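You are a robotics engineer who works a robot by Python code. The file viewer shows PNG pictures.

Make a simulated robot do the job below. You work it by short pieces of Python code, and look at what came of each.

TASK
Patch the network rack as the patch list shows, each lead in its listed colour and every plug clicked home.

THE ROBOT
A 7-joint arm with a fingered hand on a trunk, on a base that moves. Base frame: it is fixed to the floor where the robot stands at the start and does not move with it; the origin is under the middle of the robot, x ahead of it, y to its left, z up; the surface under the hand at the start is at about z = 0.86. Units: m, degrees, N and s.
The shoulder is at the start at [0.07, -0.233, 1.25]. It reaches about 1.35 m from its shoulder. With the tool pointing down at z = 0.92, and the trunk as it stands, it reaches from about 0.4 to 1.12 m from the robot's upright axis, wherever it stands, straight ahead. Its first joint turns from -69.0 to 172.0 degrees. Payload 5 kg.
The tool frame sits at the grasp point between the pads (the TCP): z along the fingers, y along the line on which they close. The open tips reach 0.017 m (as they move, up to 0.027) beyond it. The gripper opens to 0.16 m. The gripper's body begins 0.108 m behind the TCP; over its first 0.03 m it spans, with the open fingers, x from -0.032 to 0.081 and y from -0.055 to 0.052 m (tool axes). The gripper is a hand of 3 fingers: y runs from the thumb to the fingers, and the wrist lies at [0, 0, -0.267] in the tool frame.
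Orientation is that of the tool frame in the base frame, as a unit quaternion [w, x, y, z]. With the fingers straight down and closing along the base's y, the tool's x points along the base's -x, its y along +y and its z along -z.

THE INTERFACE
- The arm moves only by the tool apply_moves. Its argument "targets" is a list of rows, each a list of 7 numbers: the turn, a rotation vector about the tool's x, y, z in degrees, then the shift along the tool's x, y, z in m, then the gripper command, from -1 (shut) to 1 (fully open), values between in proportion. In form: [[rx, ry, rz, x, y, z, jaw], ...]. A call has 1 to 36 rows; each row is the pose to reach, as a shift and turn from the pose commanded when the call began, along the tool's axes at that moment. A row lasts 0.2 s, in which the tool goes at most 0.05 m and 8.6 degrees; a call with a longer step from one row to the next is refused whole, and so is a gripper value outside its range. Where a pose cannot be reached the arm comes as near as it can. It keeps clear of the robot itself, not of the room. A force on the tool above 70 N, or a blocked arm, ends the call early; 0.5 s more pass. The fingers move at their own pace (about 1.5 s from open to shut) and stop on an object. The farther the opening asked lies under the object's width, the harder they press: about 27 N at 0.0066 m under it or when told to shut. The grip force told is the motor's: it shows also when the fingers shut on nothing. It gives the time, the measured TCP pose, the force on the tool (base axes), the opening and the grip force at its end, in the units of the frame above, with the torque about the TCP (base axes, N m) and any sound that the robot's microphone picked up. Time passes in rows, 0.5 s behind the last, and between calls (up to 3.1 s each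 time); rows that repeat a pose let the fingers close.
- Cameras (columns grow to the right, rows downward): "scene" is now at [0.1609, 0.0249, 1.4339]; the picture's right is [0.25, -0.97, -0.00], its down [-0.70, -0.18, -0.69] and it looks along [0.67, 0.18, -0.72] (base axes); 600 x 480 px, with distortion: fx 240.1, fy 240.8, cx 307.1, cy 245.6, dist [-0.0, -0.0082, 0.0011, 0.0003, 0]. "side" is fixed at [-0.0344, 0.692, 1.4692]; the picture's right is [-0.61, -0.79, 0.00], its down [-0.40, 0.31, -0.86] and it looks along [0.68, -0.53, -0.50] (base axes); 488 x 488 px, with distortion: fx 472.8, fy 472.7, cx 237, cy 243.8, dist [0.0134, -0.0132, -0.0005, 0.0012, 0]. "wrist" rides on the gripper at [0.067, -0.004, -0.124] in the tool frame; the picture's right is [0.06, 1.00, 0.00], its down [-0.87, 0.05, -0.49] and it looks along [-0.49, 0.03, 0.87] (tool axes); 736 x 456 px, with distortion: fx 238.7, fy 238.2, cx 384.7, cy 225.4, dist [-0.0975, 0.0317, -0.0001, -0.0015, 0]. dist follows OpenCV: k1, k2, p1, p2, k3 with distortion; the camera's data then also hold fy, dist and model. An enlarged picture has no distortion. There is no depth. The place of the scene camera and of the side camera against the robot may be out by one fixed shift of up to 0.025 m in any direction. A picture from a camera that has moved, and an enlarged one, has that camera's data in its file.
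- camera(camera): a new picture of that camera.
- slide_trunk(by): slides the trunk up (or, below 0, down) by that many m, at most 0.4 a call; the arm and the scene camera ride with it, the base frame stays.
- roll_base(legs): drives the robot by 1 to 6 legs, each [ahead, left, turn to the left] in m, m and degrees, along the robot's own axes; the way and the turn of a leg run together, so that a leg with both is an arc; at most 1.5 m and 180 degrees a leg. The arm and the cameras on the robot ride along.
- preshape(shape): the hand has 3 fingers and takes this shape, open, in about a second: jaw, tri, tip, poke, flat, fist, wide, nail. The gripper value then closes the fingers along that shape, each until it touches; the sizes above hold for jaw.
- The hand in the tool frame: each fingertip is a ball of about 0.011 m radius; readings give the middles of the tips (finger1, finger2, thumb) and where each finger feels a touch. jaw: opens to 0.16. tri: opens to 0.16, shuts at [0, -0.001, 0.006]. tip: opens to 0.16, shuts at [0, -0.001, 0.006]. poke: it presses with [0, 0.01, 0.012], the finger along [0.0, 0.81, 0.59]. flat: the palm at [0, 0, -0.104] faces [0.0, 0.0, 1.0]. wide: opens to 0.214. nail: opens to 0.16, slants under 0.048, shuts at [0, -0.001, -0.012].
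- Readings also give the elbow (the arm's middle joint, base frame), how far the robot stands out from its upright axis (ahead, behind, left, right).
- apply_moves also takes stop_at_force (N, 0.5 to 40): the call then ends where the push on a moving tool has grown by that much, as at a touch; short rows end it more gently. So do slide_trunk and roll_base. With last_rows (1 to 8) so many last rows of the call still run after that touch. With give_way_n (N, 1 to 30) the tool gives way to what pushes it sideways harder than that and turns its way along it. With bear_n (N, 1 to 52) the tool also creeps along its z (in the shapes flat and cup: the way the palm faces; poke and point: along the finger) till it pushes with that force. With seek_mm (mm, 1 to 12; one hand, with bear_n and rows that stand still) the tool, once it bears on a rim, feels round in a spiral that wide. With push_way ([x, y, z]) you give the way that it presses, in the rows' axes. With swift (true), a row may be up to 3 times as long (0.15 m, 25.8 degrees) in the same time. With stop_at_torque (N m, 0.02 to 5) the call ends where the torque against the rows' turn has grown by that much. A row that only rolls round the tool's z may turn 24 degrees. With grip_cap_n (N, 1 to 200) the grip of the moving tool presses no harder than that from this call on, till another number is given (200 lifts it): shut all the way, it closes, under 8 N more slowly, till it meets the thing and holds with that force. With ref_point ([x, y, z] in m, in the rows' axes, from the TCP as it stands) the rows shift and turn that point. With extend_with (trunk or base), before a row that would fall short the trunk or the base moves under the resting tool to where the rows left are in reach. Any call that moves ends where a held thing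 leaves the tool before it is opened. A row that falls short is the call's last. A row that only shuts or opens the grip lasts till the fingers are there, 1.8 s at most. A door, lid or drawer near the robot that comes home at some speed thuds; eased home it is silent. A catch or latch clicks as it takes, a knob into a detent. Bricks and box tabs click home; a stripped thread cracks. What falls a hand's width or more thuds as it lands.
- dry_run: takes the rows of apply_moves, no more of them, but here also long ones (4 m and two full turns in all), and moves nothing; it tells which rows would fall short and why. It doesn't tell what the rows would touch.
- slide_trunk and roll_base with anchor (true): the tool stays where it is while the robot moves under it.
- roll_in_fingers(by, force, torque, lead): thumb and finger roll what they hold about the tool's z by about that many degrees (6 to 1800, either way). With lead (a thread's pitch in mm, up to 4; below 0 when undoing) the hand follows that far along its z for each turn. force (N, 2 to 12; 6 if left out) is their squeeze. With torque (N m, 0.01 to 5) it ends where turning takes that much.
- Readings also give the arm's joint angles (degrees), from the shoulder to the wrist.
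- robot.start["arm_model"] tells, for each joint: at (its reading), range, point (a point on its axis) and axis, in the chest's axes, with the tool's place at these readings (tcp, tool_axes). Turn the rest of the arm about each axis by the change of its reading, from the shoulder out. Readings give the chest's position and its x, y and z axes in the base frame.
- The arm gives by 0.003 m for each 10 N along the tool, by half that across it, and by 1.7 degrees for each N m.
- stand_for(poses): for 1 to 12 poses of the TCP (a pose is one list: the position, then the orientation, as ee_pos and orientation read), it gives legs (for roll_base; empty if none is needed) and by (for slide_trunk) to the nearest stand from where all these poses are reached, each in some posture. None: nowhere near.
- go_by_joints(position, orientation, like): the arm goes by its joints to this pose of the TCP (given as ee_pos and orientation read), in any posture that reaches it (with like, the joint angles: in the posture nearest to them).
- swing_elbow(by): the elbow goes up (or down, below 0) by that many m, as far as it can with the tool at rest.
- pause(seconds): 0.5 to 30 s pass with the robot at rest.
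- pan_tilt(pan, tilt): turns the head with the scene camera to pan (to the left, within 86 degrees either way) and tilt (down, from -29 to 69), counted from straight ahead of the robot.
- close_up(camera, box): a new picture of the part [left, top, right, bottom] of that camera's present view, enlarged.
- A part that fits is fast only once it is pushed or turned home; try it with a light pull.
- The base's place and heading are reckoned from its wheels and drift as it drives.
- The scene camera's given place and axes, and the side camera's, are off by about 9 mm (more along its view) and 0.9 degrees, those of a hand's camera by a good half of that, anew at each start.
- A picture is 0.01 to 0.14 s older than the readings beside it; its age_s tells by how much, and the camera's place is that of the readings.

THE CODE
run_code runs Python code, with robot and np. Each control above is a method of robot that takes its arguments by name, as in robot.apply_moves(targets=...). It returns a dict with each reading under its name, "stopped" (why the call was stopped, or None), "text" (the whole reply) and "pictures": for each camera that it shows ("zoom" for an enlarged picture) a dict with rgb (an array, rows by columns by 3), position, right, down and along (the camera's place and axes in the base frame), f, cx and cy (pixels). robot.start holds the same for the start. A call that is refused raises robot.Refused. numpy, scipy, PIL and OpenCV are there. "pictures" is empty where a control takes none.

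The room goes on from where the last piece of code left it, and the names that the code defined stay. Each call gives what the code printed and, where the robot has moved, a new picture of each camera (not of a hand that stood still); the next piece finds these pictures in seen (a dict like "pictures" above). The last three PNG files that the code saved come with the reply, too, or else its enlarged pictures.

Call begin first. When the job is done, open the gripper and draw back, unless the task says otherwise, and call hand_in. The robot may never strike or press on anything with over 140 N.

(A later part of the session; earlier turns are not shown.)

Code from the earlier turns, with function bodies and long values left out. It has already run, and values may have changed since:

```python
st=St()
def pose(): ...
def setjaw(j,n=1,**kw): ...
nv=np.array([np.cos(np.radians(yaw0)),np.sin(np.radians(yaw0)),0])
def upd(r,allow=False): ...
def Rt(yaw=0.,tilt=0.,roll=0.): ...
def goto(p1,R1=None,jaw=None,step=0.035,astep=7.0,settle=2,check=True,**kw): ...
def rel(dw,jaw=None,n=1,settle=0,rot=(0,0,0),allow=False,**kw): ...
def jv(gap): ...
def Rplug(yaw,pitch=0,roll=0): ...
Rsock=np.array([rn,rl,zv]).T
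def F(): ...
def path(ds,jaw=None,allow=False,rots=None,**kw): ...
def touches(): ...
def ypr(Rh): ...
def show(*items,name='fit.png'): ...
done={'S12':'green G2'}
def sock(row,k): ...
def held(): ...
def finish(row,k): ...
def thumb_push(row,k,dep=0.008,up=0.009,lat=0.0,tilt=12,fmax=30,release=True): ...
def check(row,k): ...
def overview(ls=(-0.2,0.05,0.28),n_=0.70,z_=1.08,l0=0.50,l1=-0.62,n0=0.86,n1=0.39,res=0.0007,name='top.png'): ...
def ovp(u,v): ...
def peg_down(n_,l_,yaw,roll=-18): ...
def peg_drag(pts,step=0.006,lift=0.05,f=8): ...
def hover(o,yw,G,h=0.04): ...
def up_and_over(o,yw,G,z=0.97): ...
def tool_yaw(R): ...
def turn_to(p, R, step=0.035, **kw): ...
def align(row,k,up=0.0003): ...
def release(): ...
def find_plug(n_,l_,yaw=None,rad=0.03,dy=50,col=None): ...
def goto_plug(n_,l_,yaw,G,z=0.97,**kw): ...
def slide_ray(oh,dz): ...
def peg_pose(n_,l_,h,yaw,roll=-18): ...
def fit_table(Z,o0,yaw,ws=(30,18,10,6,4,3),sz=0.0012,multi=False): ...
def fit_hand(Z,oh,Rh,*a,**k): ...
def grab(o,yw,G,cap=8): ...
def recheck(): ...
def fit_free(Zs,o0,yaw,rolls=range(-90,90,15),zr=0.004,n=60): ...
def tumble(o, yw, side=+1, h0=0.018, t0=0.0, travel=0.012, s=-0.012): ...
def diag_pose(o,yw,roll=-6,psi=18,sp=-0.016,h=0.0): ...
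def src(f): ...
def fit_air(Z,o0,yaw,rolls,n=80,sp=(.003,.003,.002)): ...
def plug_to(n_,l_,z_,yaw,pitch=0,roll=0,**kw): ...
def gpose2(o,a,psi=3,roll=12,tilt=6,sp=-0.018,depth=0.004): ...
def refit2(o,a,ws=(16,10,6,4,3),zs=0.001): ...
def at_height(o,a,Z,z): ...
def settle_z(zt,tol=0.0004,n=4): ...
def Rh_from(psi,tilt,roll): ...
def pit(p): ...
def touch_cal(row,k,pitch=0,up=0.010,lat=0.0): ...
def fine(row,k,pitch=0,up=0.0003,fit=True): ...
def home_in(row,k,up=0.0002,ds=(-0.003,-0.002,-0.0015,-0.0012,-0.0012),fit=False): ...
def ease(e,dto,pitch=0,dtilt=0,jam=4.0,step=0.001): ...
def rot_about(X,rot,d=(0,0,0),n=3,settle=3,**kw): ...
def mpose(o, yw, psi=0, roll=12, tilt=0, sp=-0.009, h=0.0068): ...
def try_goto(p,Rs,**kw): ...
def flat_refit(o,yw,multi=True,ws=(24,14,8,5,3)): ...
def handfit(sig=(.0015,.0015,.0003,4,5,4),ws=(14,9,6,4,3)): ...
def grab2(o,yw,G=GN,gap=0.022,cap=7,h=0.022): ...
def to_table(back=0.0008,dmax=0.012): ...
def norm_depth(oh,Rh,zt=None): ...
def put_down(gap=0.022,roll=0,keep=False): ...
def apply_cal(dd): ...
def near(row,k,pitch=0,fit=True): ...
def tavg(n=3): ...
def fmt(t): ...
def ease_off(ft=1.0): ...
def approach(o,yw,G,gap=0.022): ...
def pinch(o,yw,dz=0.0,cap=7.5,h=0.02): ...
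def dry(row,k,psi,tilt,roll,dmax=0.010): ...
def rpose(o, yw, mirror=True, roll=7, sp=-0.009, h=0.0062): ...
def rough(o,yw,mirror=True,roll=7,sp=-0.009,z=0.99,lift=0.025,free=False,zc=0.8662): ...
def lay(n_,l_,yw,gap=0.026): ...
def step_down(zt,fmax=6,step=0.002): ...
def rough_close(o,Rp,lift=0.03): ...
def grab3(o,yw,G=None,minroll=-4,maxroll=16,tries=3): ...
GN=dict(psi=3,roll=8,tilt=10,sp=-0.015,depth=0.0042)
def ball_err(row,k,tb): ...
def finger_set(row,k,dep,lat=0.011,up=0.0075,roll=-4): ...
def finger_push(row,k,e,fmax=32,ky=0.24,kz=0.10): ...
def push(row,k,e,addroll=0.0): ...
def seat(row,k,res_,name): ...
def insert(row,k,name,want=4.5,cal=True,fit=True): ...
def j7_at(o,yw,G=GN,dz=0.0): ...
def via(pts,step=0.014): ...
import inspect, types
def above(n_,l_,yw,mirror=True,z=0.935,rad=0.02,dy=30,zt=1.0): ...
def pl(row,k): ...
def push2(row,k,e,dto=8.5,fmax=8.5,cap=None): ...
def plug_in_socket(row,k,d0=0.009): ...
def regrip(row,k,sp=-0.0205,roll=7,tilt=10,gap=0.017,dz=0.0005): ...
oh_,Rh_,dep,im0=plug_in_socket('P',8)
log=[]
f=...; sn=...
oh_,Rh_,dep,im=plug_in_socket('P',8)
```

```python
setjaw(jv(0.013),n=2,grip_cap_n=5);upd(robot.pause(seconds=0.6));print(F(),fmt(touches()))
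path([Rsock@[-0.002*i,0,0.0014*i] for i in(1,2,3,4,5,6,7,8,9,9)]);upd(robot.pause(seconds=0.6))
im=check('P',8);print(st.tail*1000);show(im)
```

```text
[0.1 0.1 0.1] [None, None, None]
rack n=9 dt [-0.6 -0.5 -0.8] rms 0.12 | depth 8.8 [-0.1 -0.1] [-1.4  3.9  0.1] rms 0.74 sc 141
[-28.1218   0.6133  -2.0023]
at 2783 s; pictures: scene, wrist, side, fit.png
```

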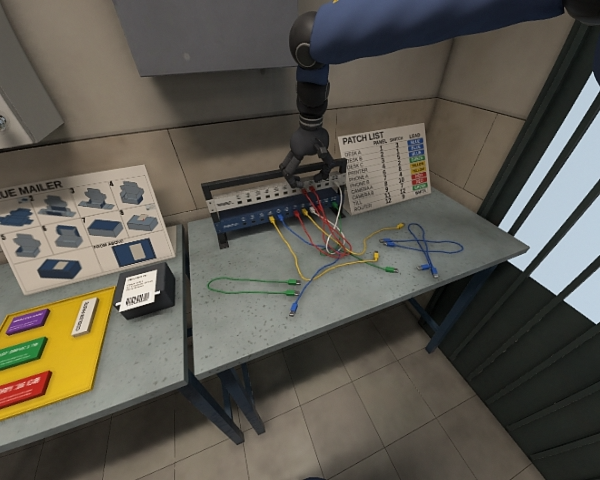

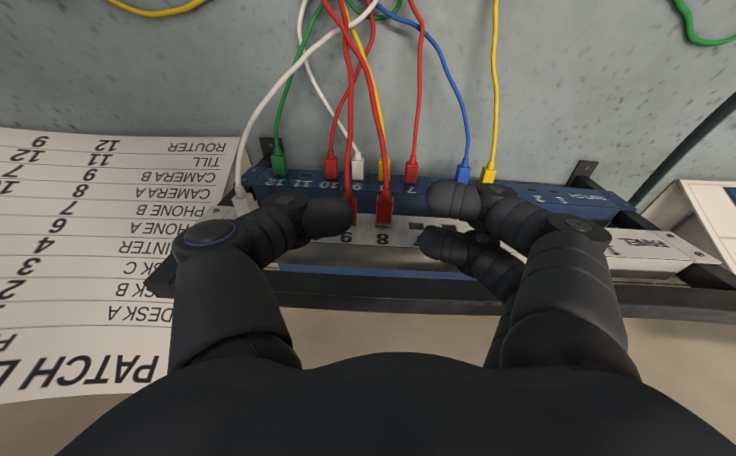

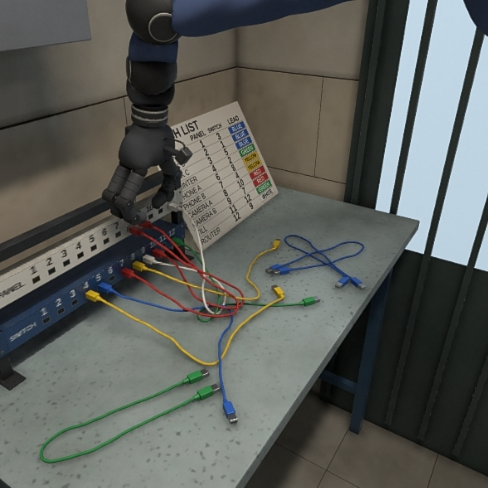

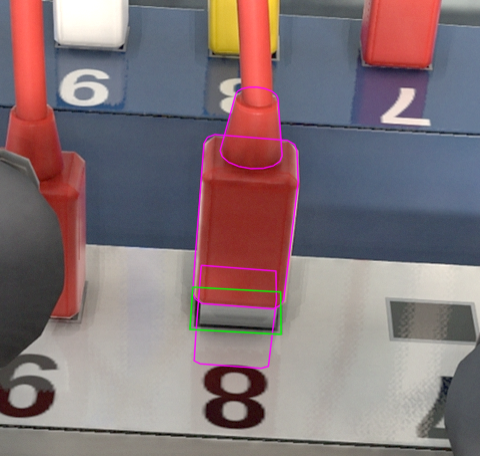

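```python
e=finger_set('P',8,0.0085,lat=0.0115,up=0.0035);ima=st.im3
ok=finger_push('P',8,e,fmax=24,ky=0.22,kz=0.0)
im=check('P',8);show(ima,st.im3,im);print(ok)
```

```text
ball at [-40.7  11.3   3.8] [ 0.1 -0.1  0.9] [None, None, None]
-39.9:[-1.2, -0.4, 0.4] -39.1:[-2.3, -0.0, 0.6] -37.9:[-1.8, 0.1, 0.5] -37.3:[-3.5, 0.1, 0.9] -36.7:[-5.0, 1.1, 1.1] -36.1:[-6.8, 0.8, 1.3] -35.0:[-6.7, 2.3, 0.7] -34.2:[-7.8, 2.5, 0.2] -33.2:[-8.2, 2.3, 0.7] -32.3:[-8.7, 3.1, 1.8] -31.0:[-8.1, 2.9, 2.8] -29.6:[-7.2, 4.0, 3.7] -28.2:[-6.1, 4.1, 3.6] -27.0:[-5.7, 3.2, 4.0]
snapped False [None, [-15.6, 5.1, -10.7], [-5.4, -27.8, -6.8]]
rack n=9 dt [-1.6 -0.3  0.4] rms 0.12 | depth 6.2 [-0.2  0. ] [ 6.6 -0.9  1.1] rms 0.69 sc 137
False
at 2814 s; pictures: scene, wrist, side, fit.png
```

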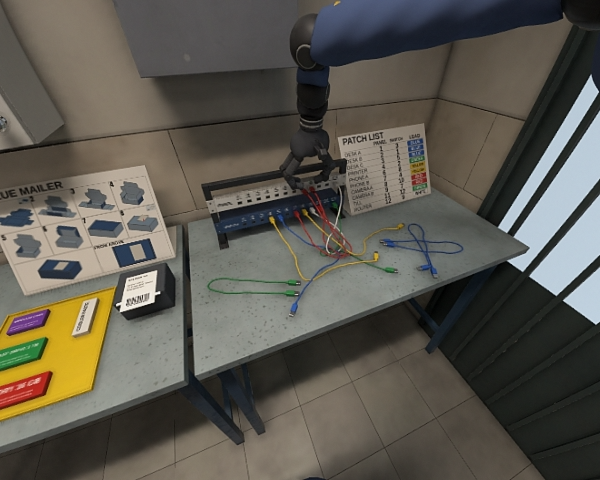

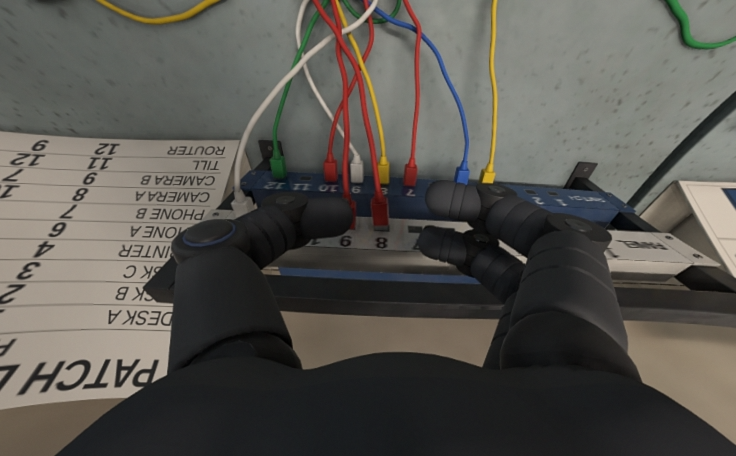

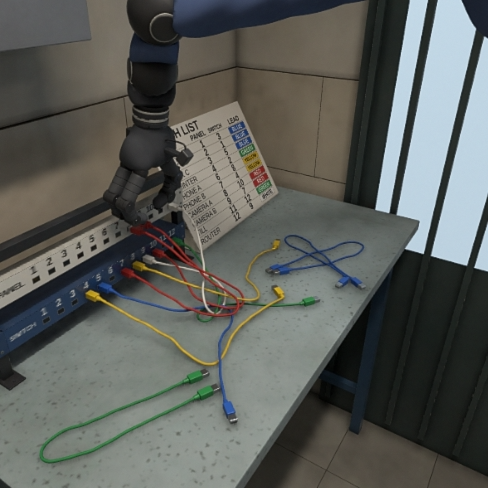

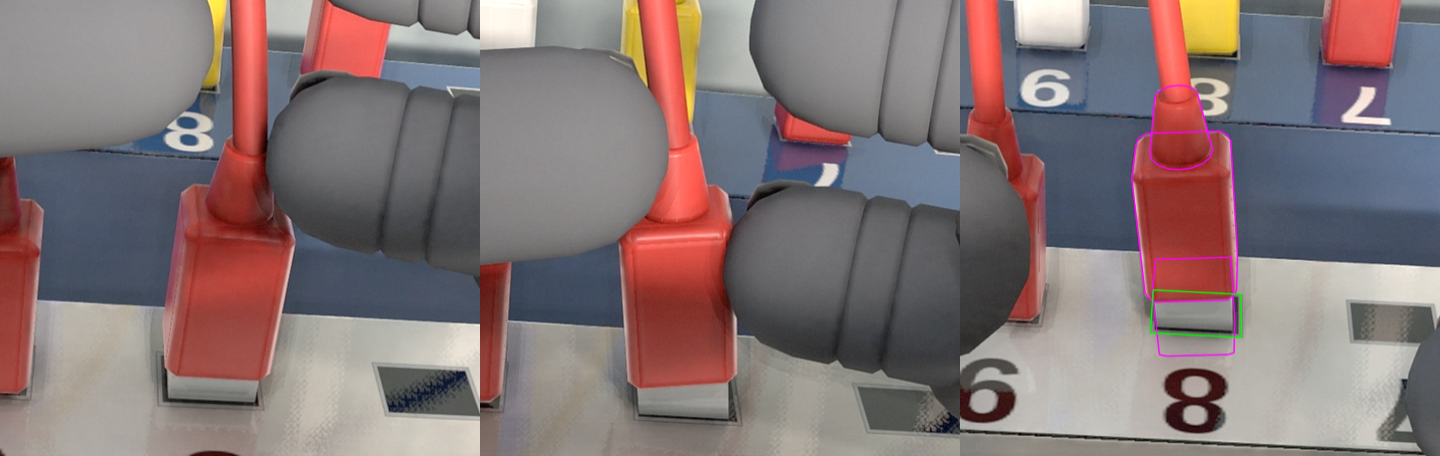

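```python
regrip('P',8,sp=-0.0248,roll=8,tilt=6,gap=0.017,dz=-0.003)
setjaw(-1,n=1,grip_cap_n=6);upd(robot.pause(seconds=1.5));print(F(),fmt(touches()))
oh_,Rh_,dep,im0=plug_in_socket('P',8);print(st.tail*1000)
rel(Rsock@[0,np.clip(-st.tail[1]*0.8,-.003,.003),np.clip(-st.tail[2]*0.6,-.002,.002)],n=4,settle=3);upd(robot.pause(seconds=0.5));print(F(),fmt(touches()))
oh_,Rh_,dep,im=plug_in_socket('P',8);print(st.tail*1000);show(im0,im)
```

```text
rack n=9 dt [-1.6 -0.3  0.4] rms 0.12 | depth 6.2 [-0.2  0. ] [ 6.6 -1.   1.1] rms 0.68 sc 137
[-36.9  -2.8  13.9] [ 0.2 -0.2 -0.2] [None, None, None]
[-35.4  -5.    7.5] [ 0.2  0.2 -0.1] [None, None, None]
[-33.7  -3.9   1.8] [ 0.4 -0.2  0.2] [None, None, None]
[-32.3  -5.2  -1.8] [ 0.1 -0.1  0. ] [None, None, None]
[-32.3  -3.8  -1.8] [-0.2  0.3 -0.1] [None, None, None]
want [-31.4  -4.1  -2.4] at [-31.8  -2.5  -2.6]
rack n=9 dt [-1.5  0.5 -0.1] rms 0.09 | depth 6.7 [-0.1 -0.2] [6.9 1.7 0.7] rms 0.78 sc 167
[-0.6  0.5  0.8] [None, [-18.4, 4.7, -5.5], [-7.3, -6.9, -0.9]]
rack n=6 dt [-1.3  0.6 -0.2] rms 0.09 | depth 6.9 [ 0.1 -0.2] [ 5.8  3.5 -0. ] rms 0.83 sc 100
[-29.9116  -2.8745  -1.9829]
[-1.4  0.3 -0.2] [None, [-17.0, 3.6, -5.6], [-6.9, -5.5, -2.0]]
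rack n=6 dt [-1.6 -0.9 -0.8] rms 0.09 | depth 7.1 [ 0.  -0.1] [4.8 3.6 0.1] rms 0.87 sc 100
[-29.7504  -2.4543  -1.9918]
at 2832 s; pictures: scene, wrist, side, fit.png
```

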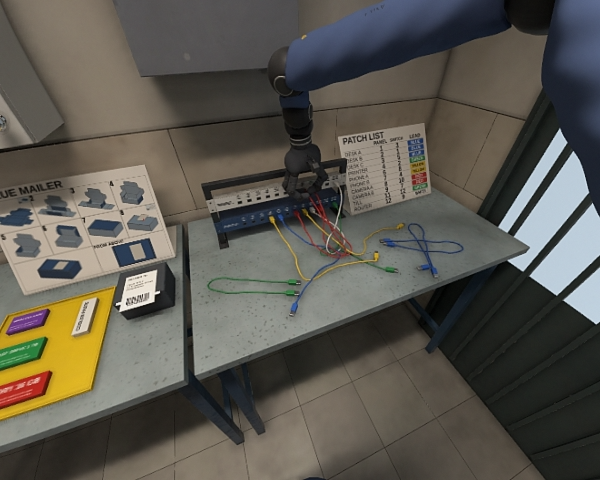

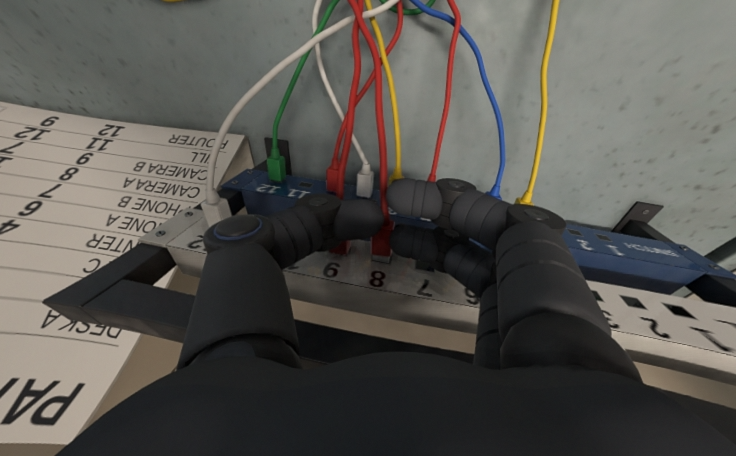

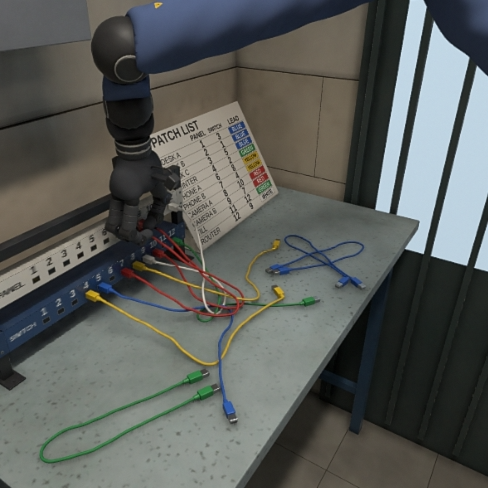

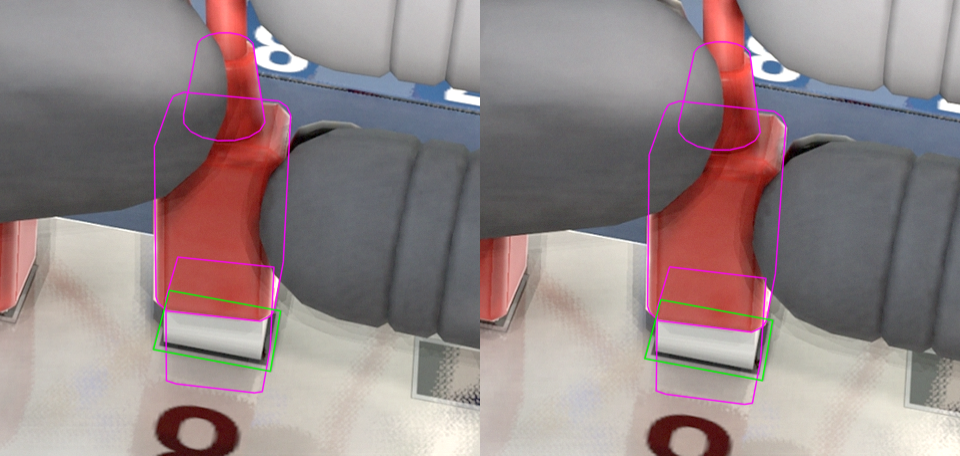

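```python
def centre_tail(row,k,n=4,tol=0.0008):
    for i in range(n):
        oh_,Rh_,dep,im=plug_in_socket(row,k);t=st.tail;f=F();print('  tail',(t*1000).round(1),f,fmt(touches()))
        if abs(t[1])<tol and abs(t[2])<tol*1.5: break
        d=np.array([0,np.clip(-t[1],-.002,.002),np.clip(-t[2]*0.7,-.0015,.0015)])
        if abs(f[1])>2.5 and f[1]*d[1]<0: d[1]=0
        if abs(f[2])>2.5 and f[2]*d[2]<0: d[2]=0
        rel(Rsock@d,n=3,settle=3);upd(robot.pause(seconds=0.5))
    return im
im=centre_tail('P',8);show(im)
```

```text
rack n=6 dt [-1.6 -0.9 -0.8] rms 0.09 | depth 7.0 [ 0.1 -0.1] [4.8 3.3 0.3] rms 0.85 sc 101
  tail [-29.8  -2.4  -1.9] [-1.4  0.3 -0.2] [None, [-17.0, 3.6, -5.6], [-6.9, -5.5, -2.0]]
rack n=7 dt [-1.3  0.3 -0.3] rms 0.10 | depth 7.2 [-0.  -0.1] [0.8 3.3 0.2] rms 0.80 sc 93
  tail [-29.8  -0.5  -1.9] [-2.8 -0.3 -0.2] [None, [-10.3, 3.5, -3.9], [-7.0, -7.2, -1.3]]
rack n=6 dt [-1.1  0.4 -0.3] rms 0.09 | depth 8.0 [ 0.2 -0.2] [ 0.6  4.1 -1. ] rms 0.74 sc 84
  tail [-28.9  -0.1  -2.3] [-1.3  0.1 -0. ] [None, [-9.6, 3.7, -2.4], [-7.2, -6.9, -0.9]]
rack n=6 dt [-1.   0.3 -0.5] rms 0.09 | depth 7.5 [ 0.2 -0.2] [ 0.1 -1.3 -0.2] rms 0.75 sc 82
  tail [-29.5   0.1   0.5] [-1.5  0.1 -1.3] [None, [-9.2, 3.7, -2.0], [-7.2, -7.1, -0.1]]
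at 2837 s; pictures: scene, wrist, side, fit.png
```

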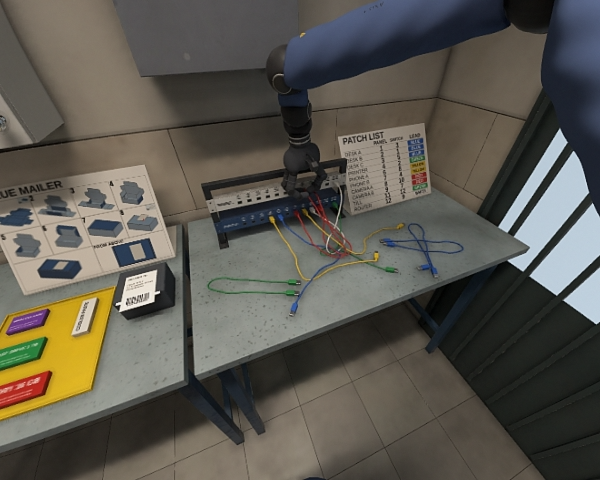

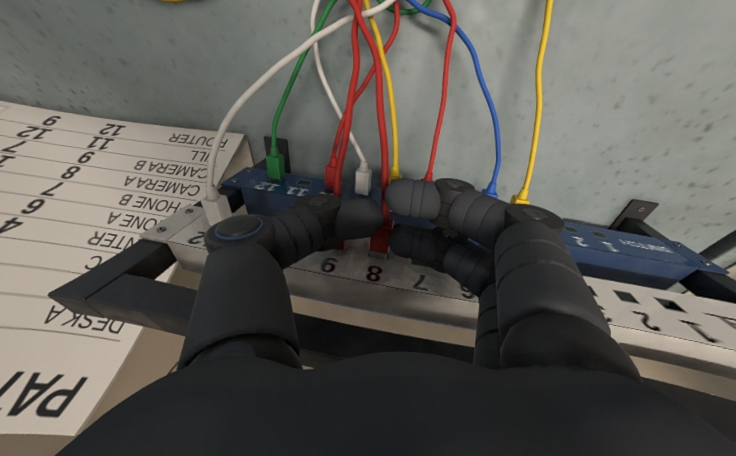

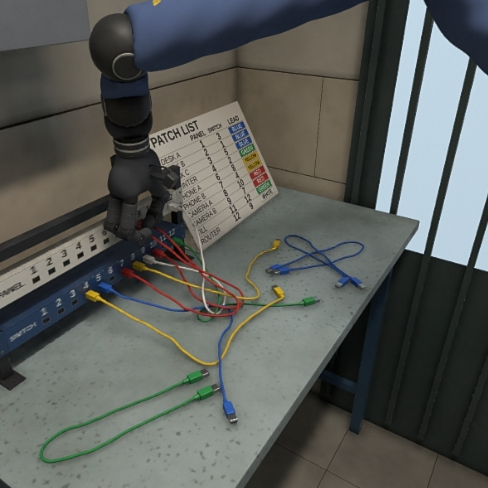

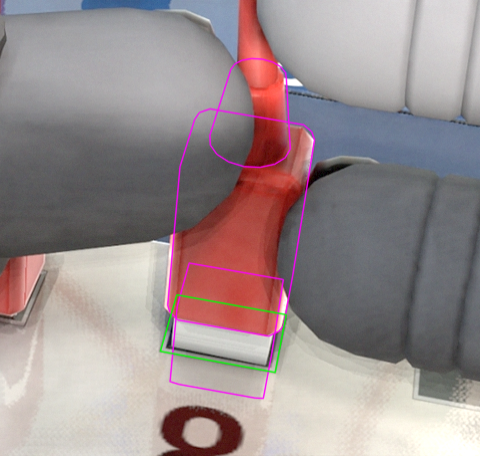

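```python
def shoulder_push(row,k,cap=12,fmax=20,n=12):
    log=[];f=F();sn=False
    for i in range(n):
        kw=dict(grip_cap_n=cap) if i==0 else {}
        dy=np.clip(np.sign(f[1])*max(abs(f[1])-1.5,0)*0.0001,-.0003,.0003);dz=np.clip(np.sign(f[2])*max(abs(f[2])-2,0)*0.0001,-.0003,.0003)
        r=rel(Rsock@[0.001,dy,dz],n=2,settle=2,**kw);f=F();t=touches();log.append(str(f.tolist()))
        if 'snap' in r['text']: sn=True
        if f[0]<-fmax or (sn and f[0]<-10) or t[1] is None or t[2] is None or t[2][0]>-0.003: break
    print(' '.join(log),fmt(touches()),sn);return sn
sn=shoulder_push('P',8)
oh_,Rh_,dep,im=plug_in_socket('P',8);print(st.tail*1000);show(im)
```

```text
[-4.4, 0.6, 0.2] [-5.1, 3.0, -0.3] [None, [-19.4, 0.5, -2.1], [-2.1, 0.6, -8.5]] False
rack n=6 dt [-1.4 -0.5 -0.5] rms 0.11 | depth 11.9 [-0.2  0. ] [ 2.2 -0.1  1. ] rms 0.49 sc 51
[-25.084   -1.1534   0.0506]
at 2839 s; pictures: scene, wrist, side, fit.png
```

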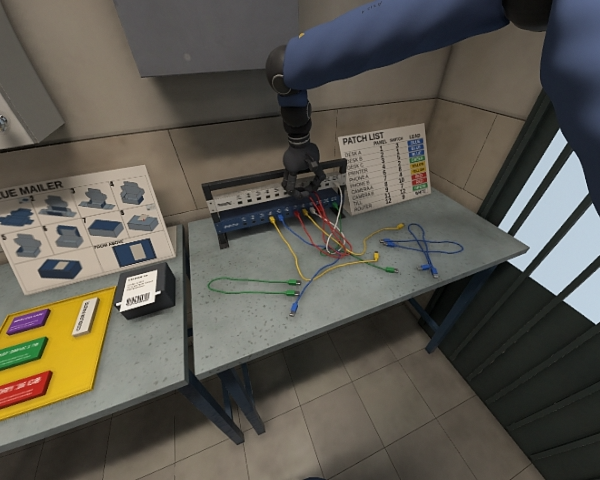

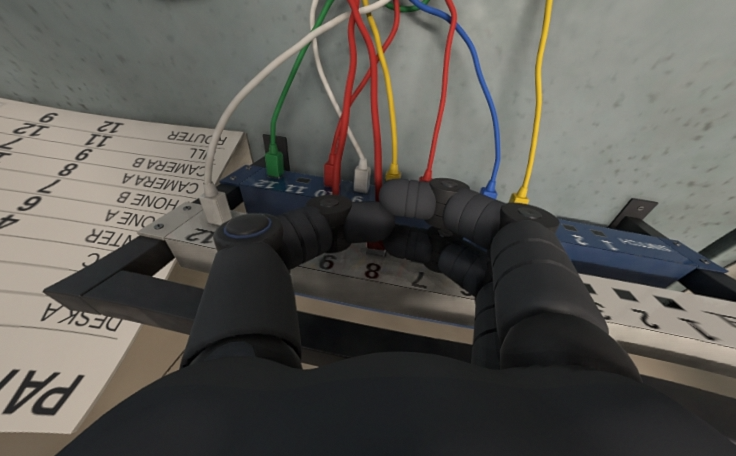

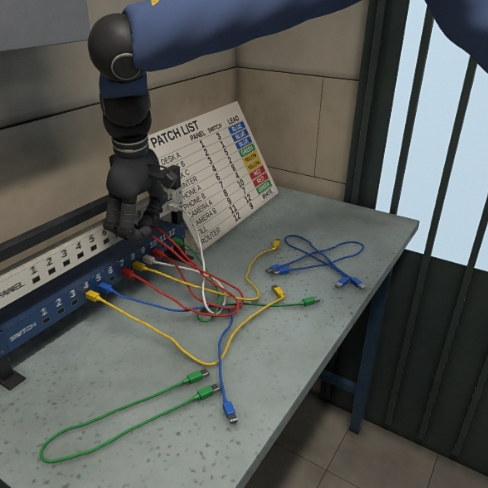

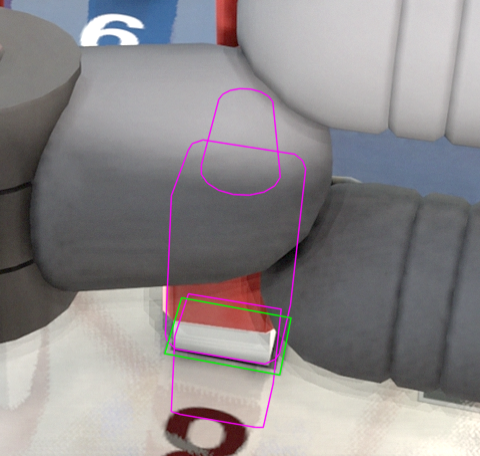

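```python
rel(Rsock@[-0.001,0,0.002],n=2,settle=1)
setjaw(jv(0.015),n=2,grip_cap_n=5);upd(robot.pause(seconds=0.6));print(F(),fmt(touches()))
path([Rsock@[-0.001*i,0,0.002*i] for i in(1,2,3,4,5,6,7,7)]);upd(robot.pause(seconds=0.6))
im=check('P',8);print(st.tail*1000);show(im)
```

```text
[0.  0.1 0.3] [None, None, None]
rack n=9 dt [-0.1  0.1  0.1] rms 0.11 | depth 8.4 [ 0.1 -0.1] [6.9 6.  0.8] rms 0.79 sc 143
[-28.2123  -3.3047  -3.0576]
at 2848 s; pictures: scene, wrist, side, fit.png
```

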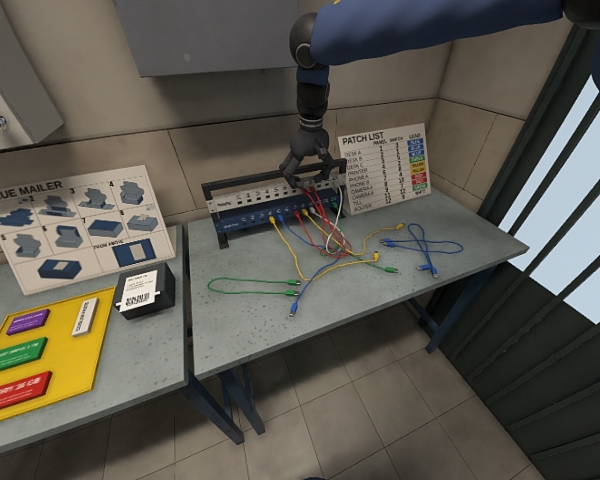

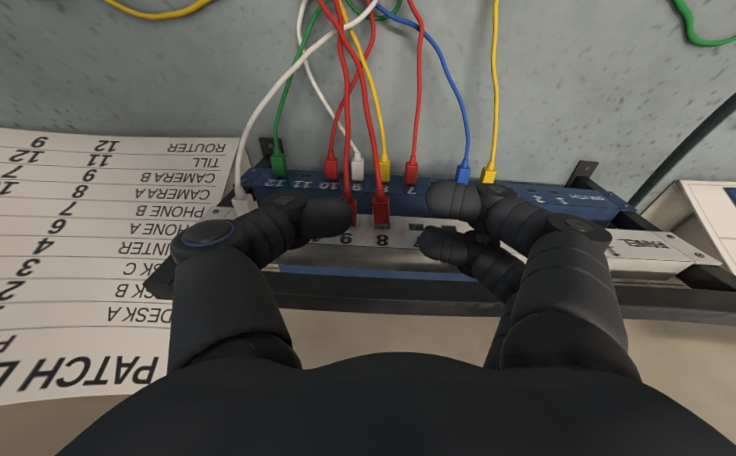

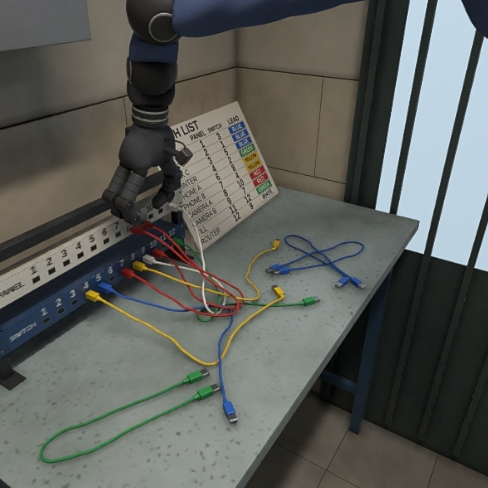

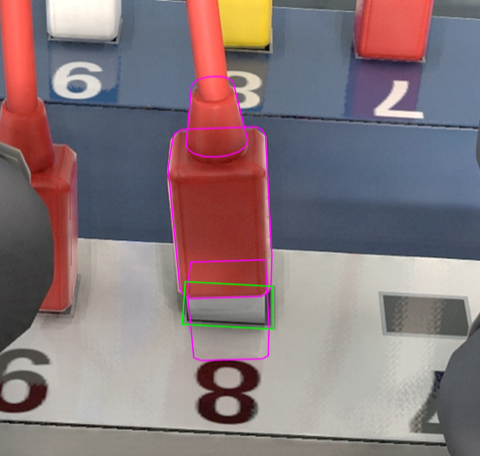

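```python
s_=inspect.getsource(regrip).replace("dz=0.0005):","dz=0.0005,dy=-0.0003):").replace("[0,-0.0003,dz]","[0,dy,dz]");exec(s_)
regrip('P',8,sp=-0.0245,roll=6,tilt=6,gap=0.015,dz=-0.003,dy=0.0008)
setjaw(-1,n=1,grip_cap_n=6);upd(robot.pause(seconds=1.5));print(F(),fmt(touches()))
im=centre_tail('P',8,n=4);show(im);print(ball_err('P',8,np.array([-0.0076,-0.0011,-0.002]))*1000)
```

```text
rack n=9 dt [-0.   0.2  0. ] rms 0.12 | depth 8.4 [ 0.1 -0.1] [6.9 6.  0.8] rms 0.78 sc 143
[-35.6  -0.8   9.3] [-0.2 -0.1 -0.2] [None, None, None]
[-33.7  -2.3   3. ] [ 0.4 -0.2 -0.2] [None, None, None]
[-30.3  -2.9  -1.5] [-0.7 -0.2  2.7] [None, None, [-3.4, -28.3, -5.2]]
[-29.7  -1.6  -5.6] [-0.3  1.7  1.6] [None, None, [-1.8, -30.4, -4.6]]
STOPPED: stopped in row 4: the force on the tool changed by as much as was asked; the commanded pose now lies on the row's line, as far along as the tool got
[-30.   -2.8  -5.5] [-1.3  1.3  2.4] [None, None, [-1.8, -29.7, -4.7]]
want [-28.7  -2.6  -6.1] at [-28.3  -2.6  -5.9]
rack n=8 dt [-1.3  0.1  0.7] rms 0.09 | depth 7.8 [ 0.  -0.3] [ 6.7  3.8 -0.6] rms 0.68 sc 161
[ 0.1 -0.2  2. ] [None, [-15.0, 5.7, -11.0], [-6.1, -12.9, -8.9]]
rack n=6 dt [-0.6 -0.1 -1.2] rms 0.09 | depth 7.1 [ 0.  -0.2] [2.  3.7 1.2] rms 0.72 sc 116
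  tail [-29.8  -1.   -2.1] [ 0.1 -0.2  2. ] [None, [-15.0, 5.7, -11.0], [-6.1, -12.9, -8.9]]
rack n=6 dt [-0.3  0.6 -0.5] rms 0.09 | depth 7.5 [-0.  -0.1] [2.  4.1 1.1] rms 0.80 sc 111
  tail [-29.4  -1.1  -2.2] [ 1.2 -0.8 -0.7] [None, [-15.0, 5.8, -9.8], [-7.7, -7.5, -8.5]]
rack n=6 dt [-1.2  0.1  0.5] rms 0.09 | depth 8.2 [ 0.2 -0.2] [-1.1  4.5 -0.1] rms 0.94 sc 106
  tail [-28.7   0.8  -2.5] [ 0.1 -1.7 -1. ] [None, [-14.4, 4.8, -11.1], [-6.7, -8.0, -7.1]]
rack n=6 dt [-0.2  0.3 -0.4] rms 0.09 | depth 8.8 [ 0.3 -0.2] [ 1.5  5.3 -0.8] rms 0.77 sc 88
  tail [-28.1  -0.4  -2.8] [-0.2  0.9 -1.8] [None, [-15.0, 5.5, -9.6], [-6.7, -8.2, -7.2]]
[-28.9393  -1.6563  -1.0061]
at 2871 s; pictures: scene, wrist, side, fit.png
```

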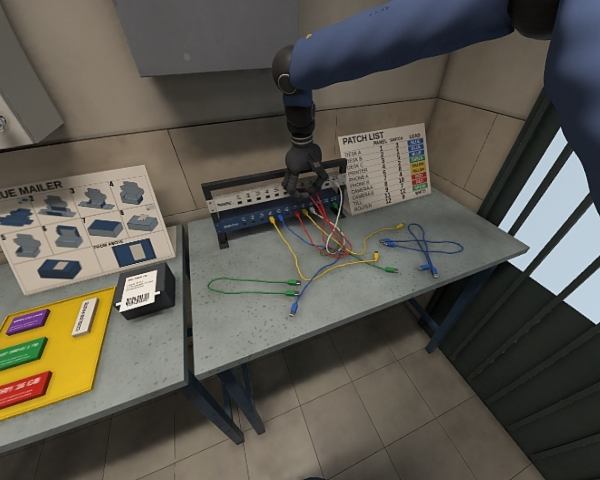

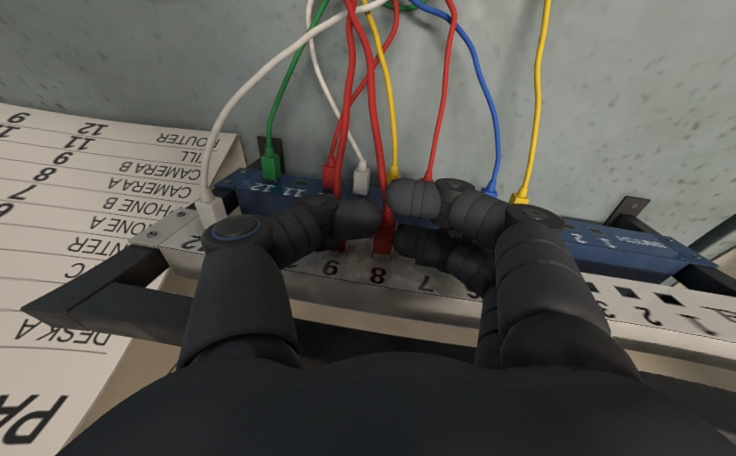

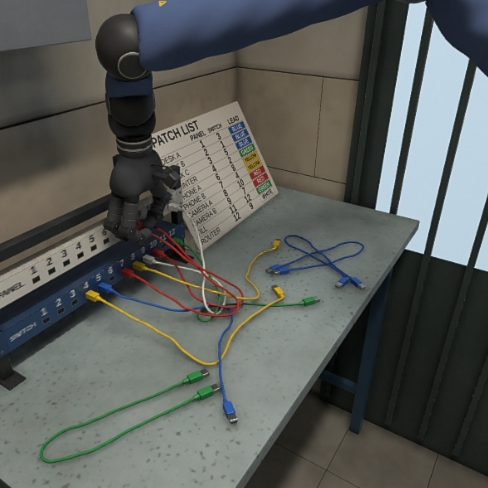

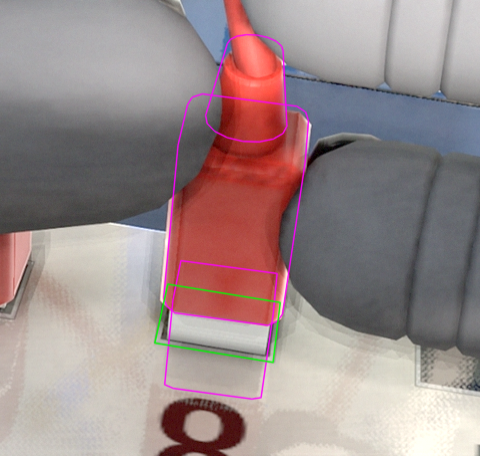

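```python
rel(Rsock@[0,0,-0.0017],n=3,settle=3);print(F())
sn=shoulder_push('P',8,cap=10)
oh_,Rh_,dep,im=plug_in_socket('P',8);print(st.tail*1000);show(im)
```

```text
[-2.1 -0.4 -0.6]
  >> heard: snap
[-2.2, -0.6, -0.4] [-5.6, -1.2, 0.7] [-7.9, -1.1, 0.5] [-8.6, -0.6, 0.2] [-10.0, -1.2, -0.6] [-12.9, -1.0, -0.5] [-14.7, -1.5, -0.8] [-16.1, -1.3, -0.2] [-15.8, -1.2, -0.3] [-12.3, -1.1, 0.2] [None, [-14.1, 6.8, -9.3], [-6.8, -9.5, -8.8]] True
rack n=8 dt [-0.6  0.2 -0.6] rms 0.08 | depth 14.2 [ 0.4 -0.2] [ 0.8  6.2 -1.1] rms 0.64 sc 88
[-22.6722   0.1453  -2.6096]
at 2881 s; pictures: scene, wrist, side, fit.png
```

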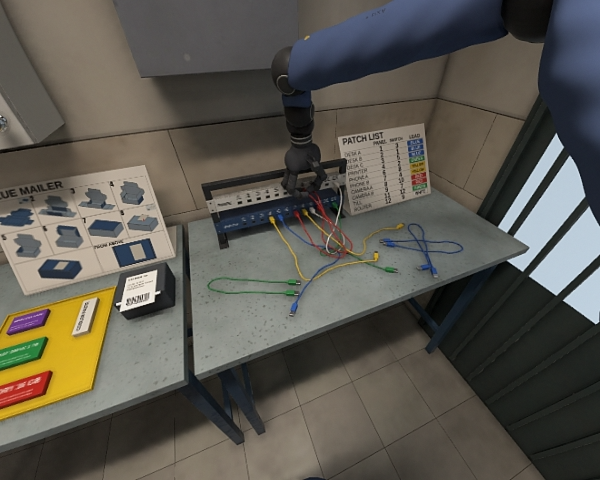

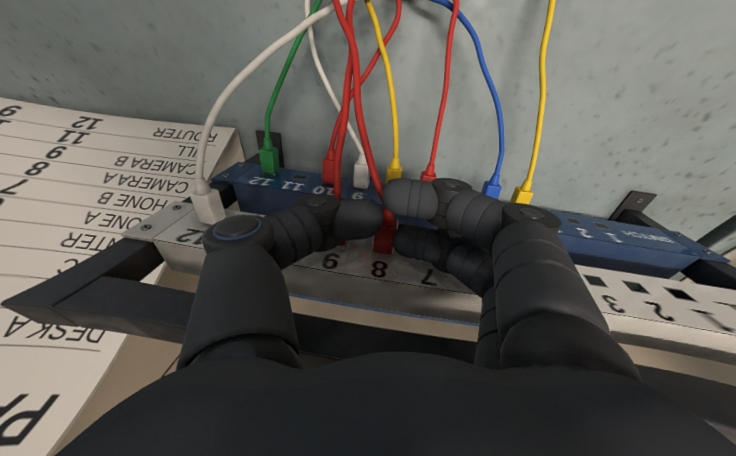

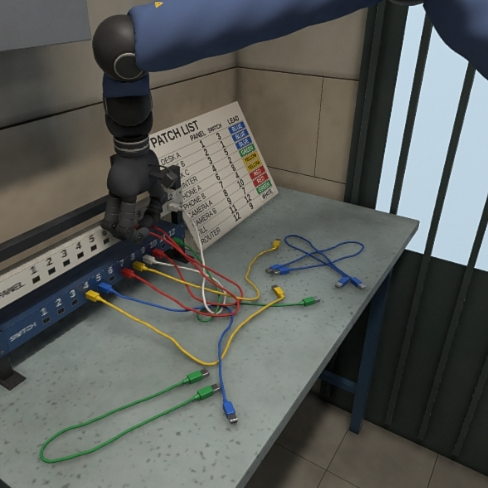

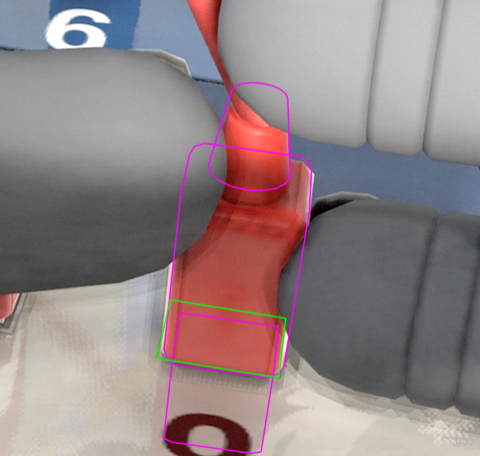

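```python
def shoulder_release():
    rel(Rsock@[-0.003,0,0],n=2,settle=1);setjaw(jv(0.014),n=2,grip_cap_n=5);upd(robot.pause(seconds=0.6))
    path([Rsock@[-0.0012*i,0,0.002*i] for i in(1,2,3,4,5,6,8,10,10)]);upd(robot.pause(seconds=0.5))
print(ball_err('P',8,np.array([-0.0076,-0.0011,-0.002]))*1000)
shoulder_release();im=check('P',8);show(im);done['P8']='red R2'
```

```text
[-21.8178  -1.8557  -2.1697]
rack n=9 dt [-1.5  0.1 -0.9] rms 0.13 | depth 13.9 [-0.  -0.1] [-0.2  4.8  0. ] rms 0.90 sc 137
at 2888 s; pictures: scene, wrist, side, fit.png
```

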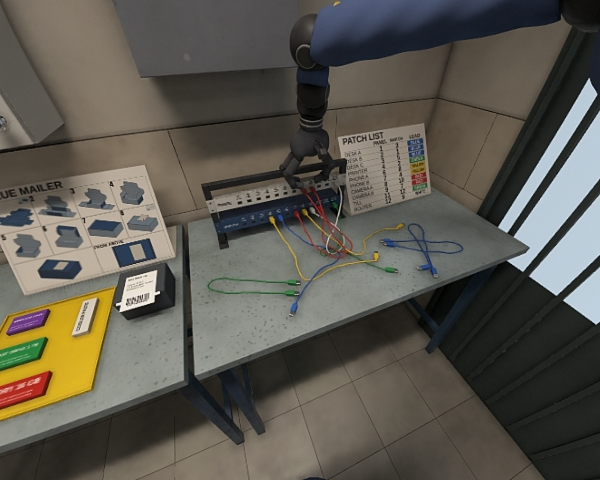

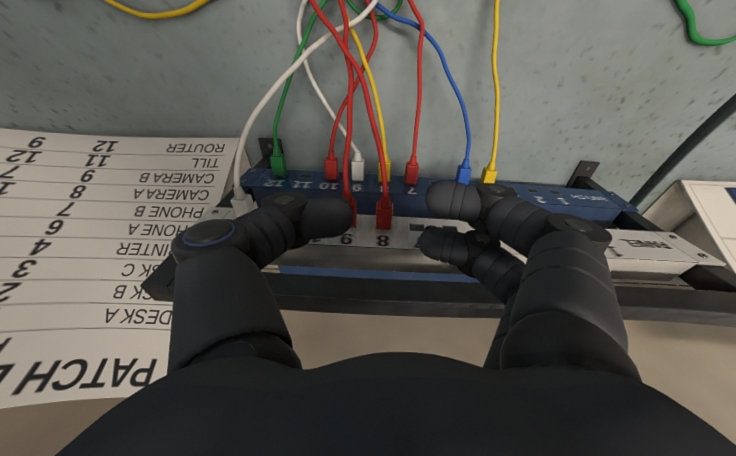

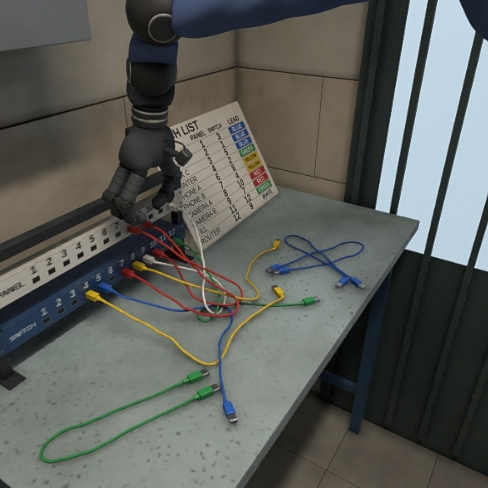

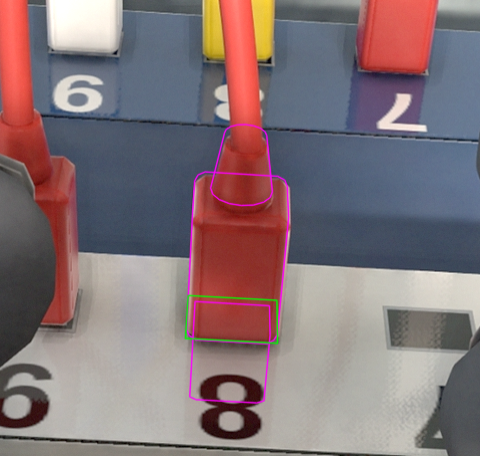

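```python
rel(-nv*0.03+np.array([0,0,0.05]),n=4)
overview(ls=(0.16,-0.03,-0.22),n_=0.65,z_=1.1,l0=0.42,l1=-0.48,res=0.0006)
```

```text
at 2898 s; pictures: scene, wrist, side, top.png
```

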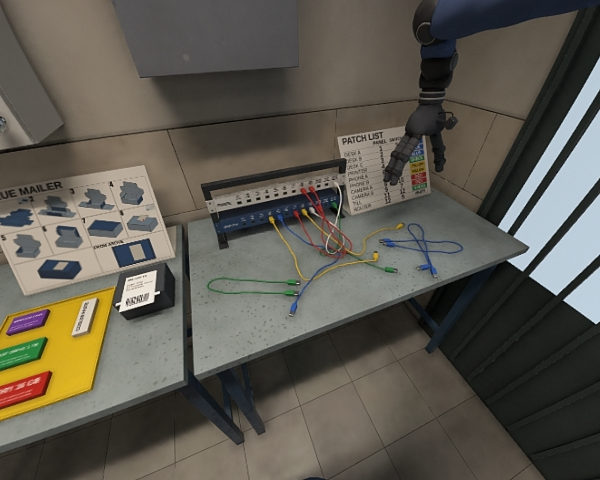

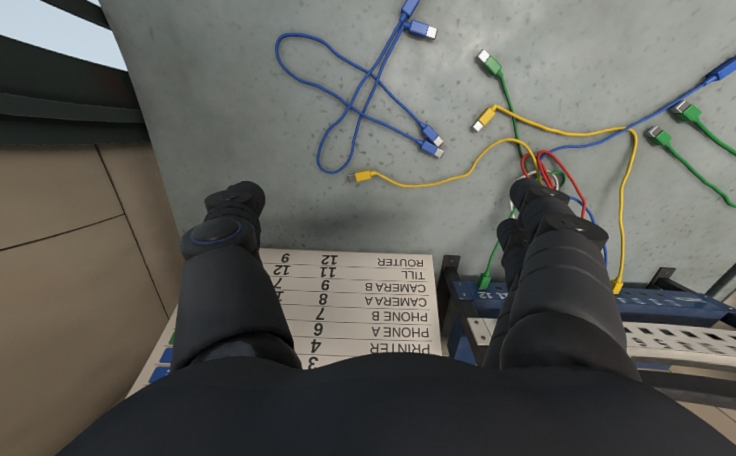

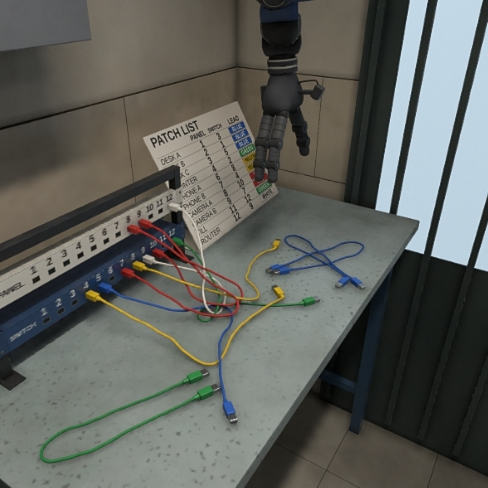

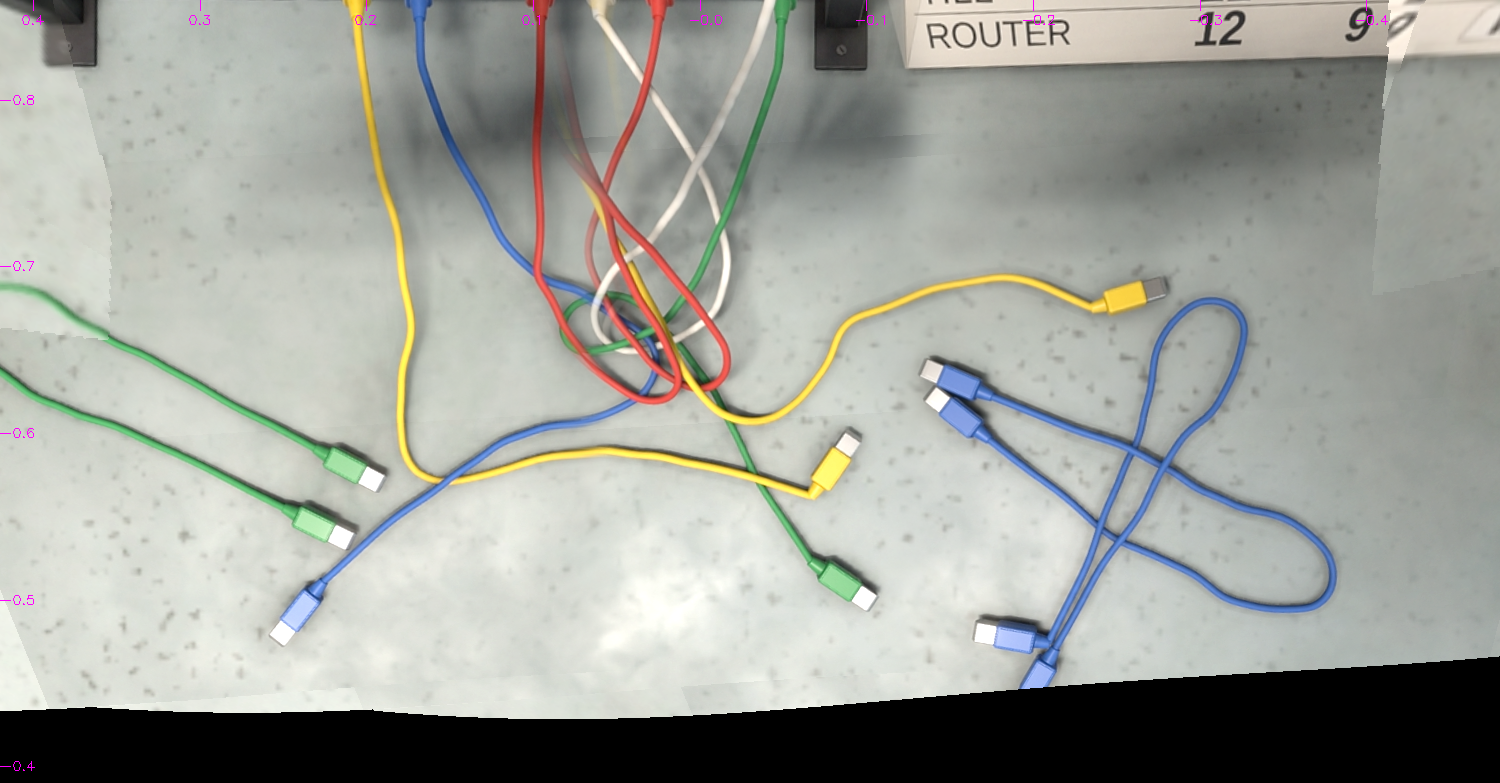

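```python
st.col='yellow'
o,yw=above(0.582,-0.078,-36,False,z=0.95,zt=1.05)
rough(o,yw,mirror=False,roll=7,lift=0.012)
via([(0.572,-0.10,0.880,-70,0),(0.558,-0.112,0.880,-96,0)])
o,yw=lay(0.558,-0.113,-96)
o,yw=hover(o,yw,GN)
```

```text
found [ 0.5883 -0.0873  0.866 ] -38 0.58
plug [ 0.5881 -0.0859  0.8658] yaw -34.8 rms 0.50 sc 144 dz -0.5 | plug [ 0.5886 -0.0849  0.8661] yaw -34.6 rms 0.45 sc 170 dz 0.4 | plug [ 0.5891 -0.0853  0.8662] yaw -34.5 rms 0.54 sc 194 dz 0.5 | closed z 0.8665 [[11.8, 1.7, -4.4], [-9.9, 2.5, -2.1], [1.8, -11.9, -2.6]]
lifted 4.9 [[12.5, 3.3, -1.0], [-9.8, 1.4, -1.8], [3.1, -10.7, -1.7]]
STOPPED: stopped in row 5: the held thing left the tool; the commanded pose is now the measured one
Traceback (most recent call last):
  File "code175", line 4, in via
    try: plug_to(n_,l_,z_,yw_,pt+dp,dr,step=step,astep=5,settle=0);break
         ~~~~~~~^^^^^^^^^^^^^^^^^^^^^^^^^^^^^^^^^^^^^^^^^^^^^^^^^^
  File "code92", line 2, in plug_to
    R=Rplug(yaw,pitch,roll)@st.Rh.T;return goto(Wp(n_,l_,z_)-R@st.oh,R,**kw)
                                           ~~~~^^^^^^^^^^^^^^^^^^^^^^^^^^^^^
  File "code13", line 50, in goto
    r=upd(robot.apply_moves(targets=rows,**kw))
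  File "code11", line 9, in upd
    if not (allow or st.allow): raise Halt(r['stopped'])
                                ^^^^^^^^^^^^^^^^^^^^^^^^
Halt: stopped in row 5: the held thing left the tool; the commanded pose is now the measured one
at 2921 s; pictures: scene, wrist, side, fit.png
```

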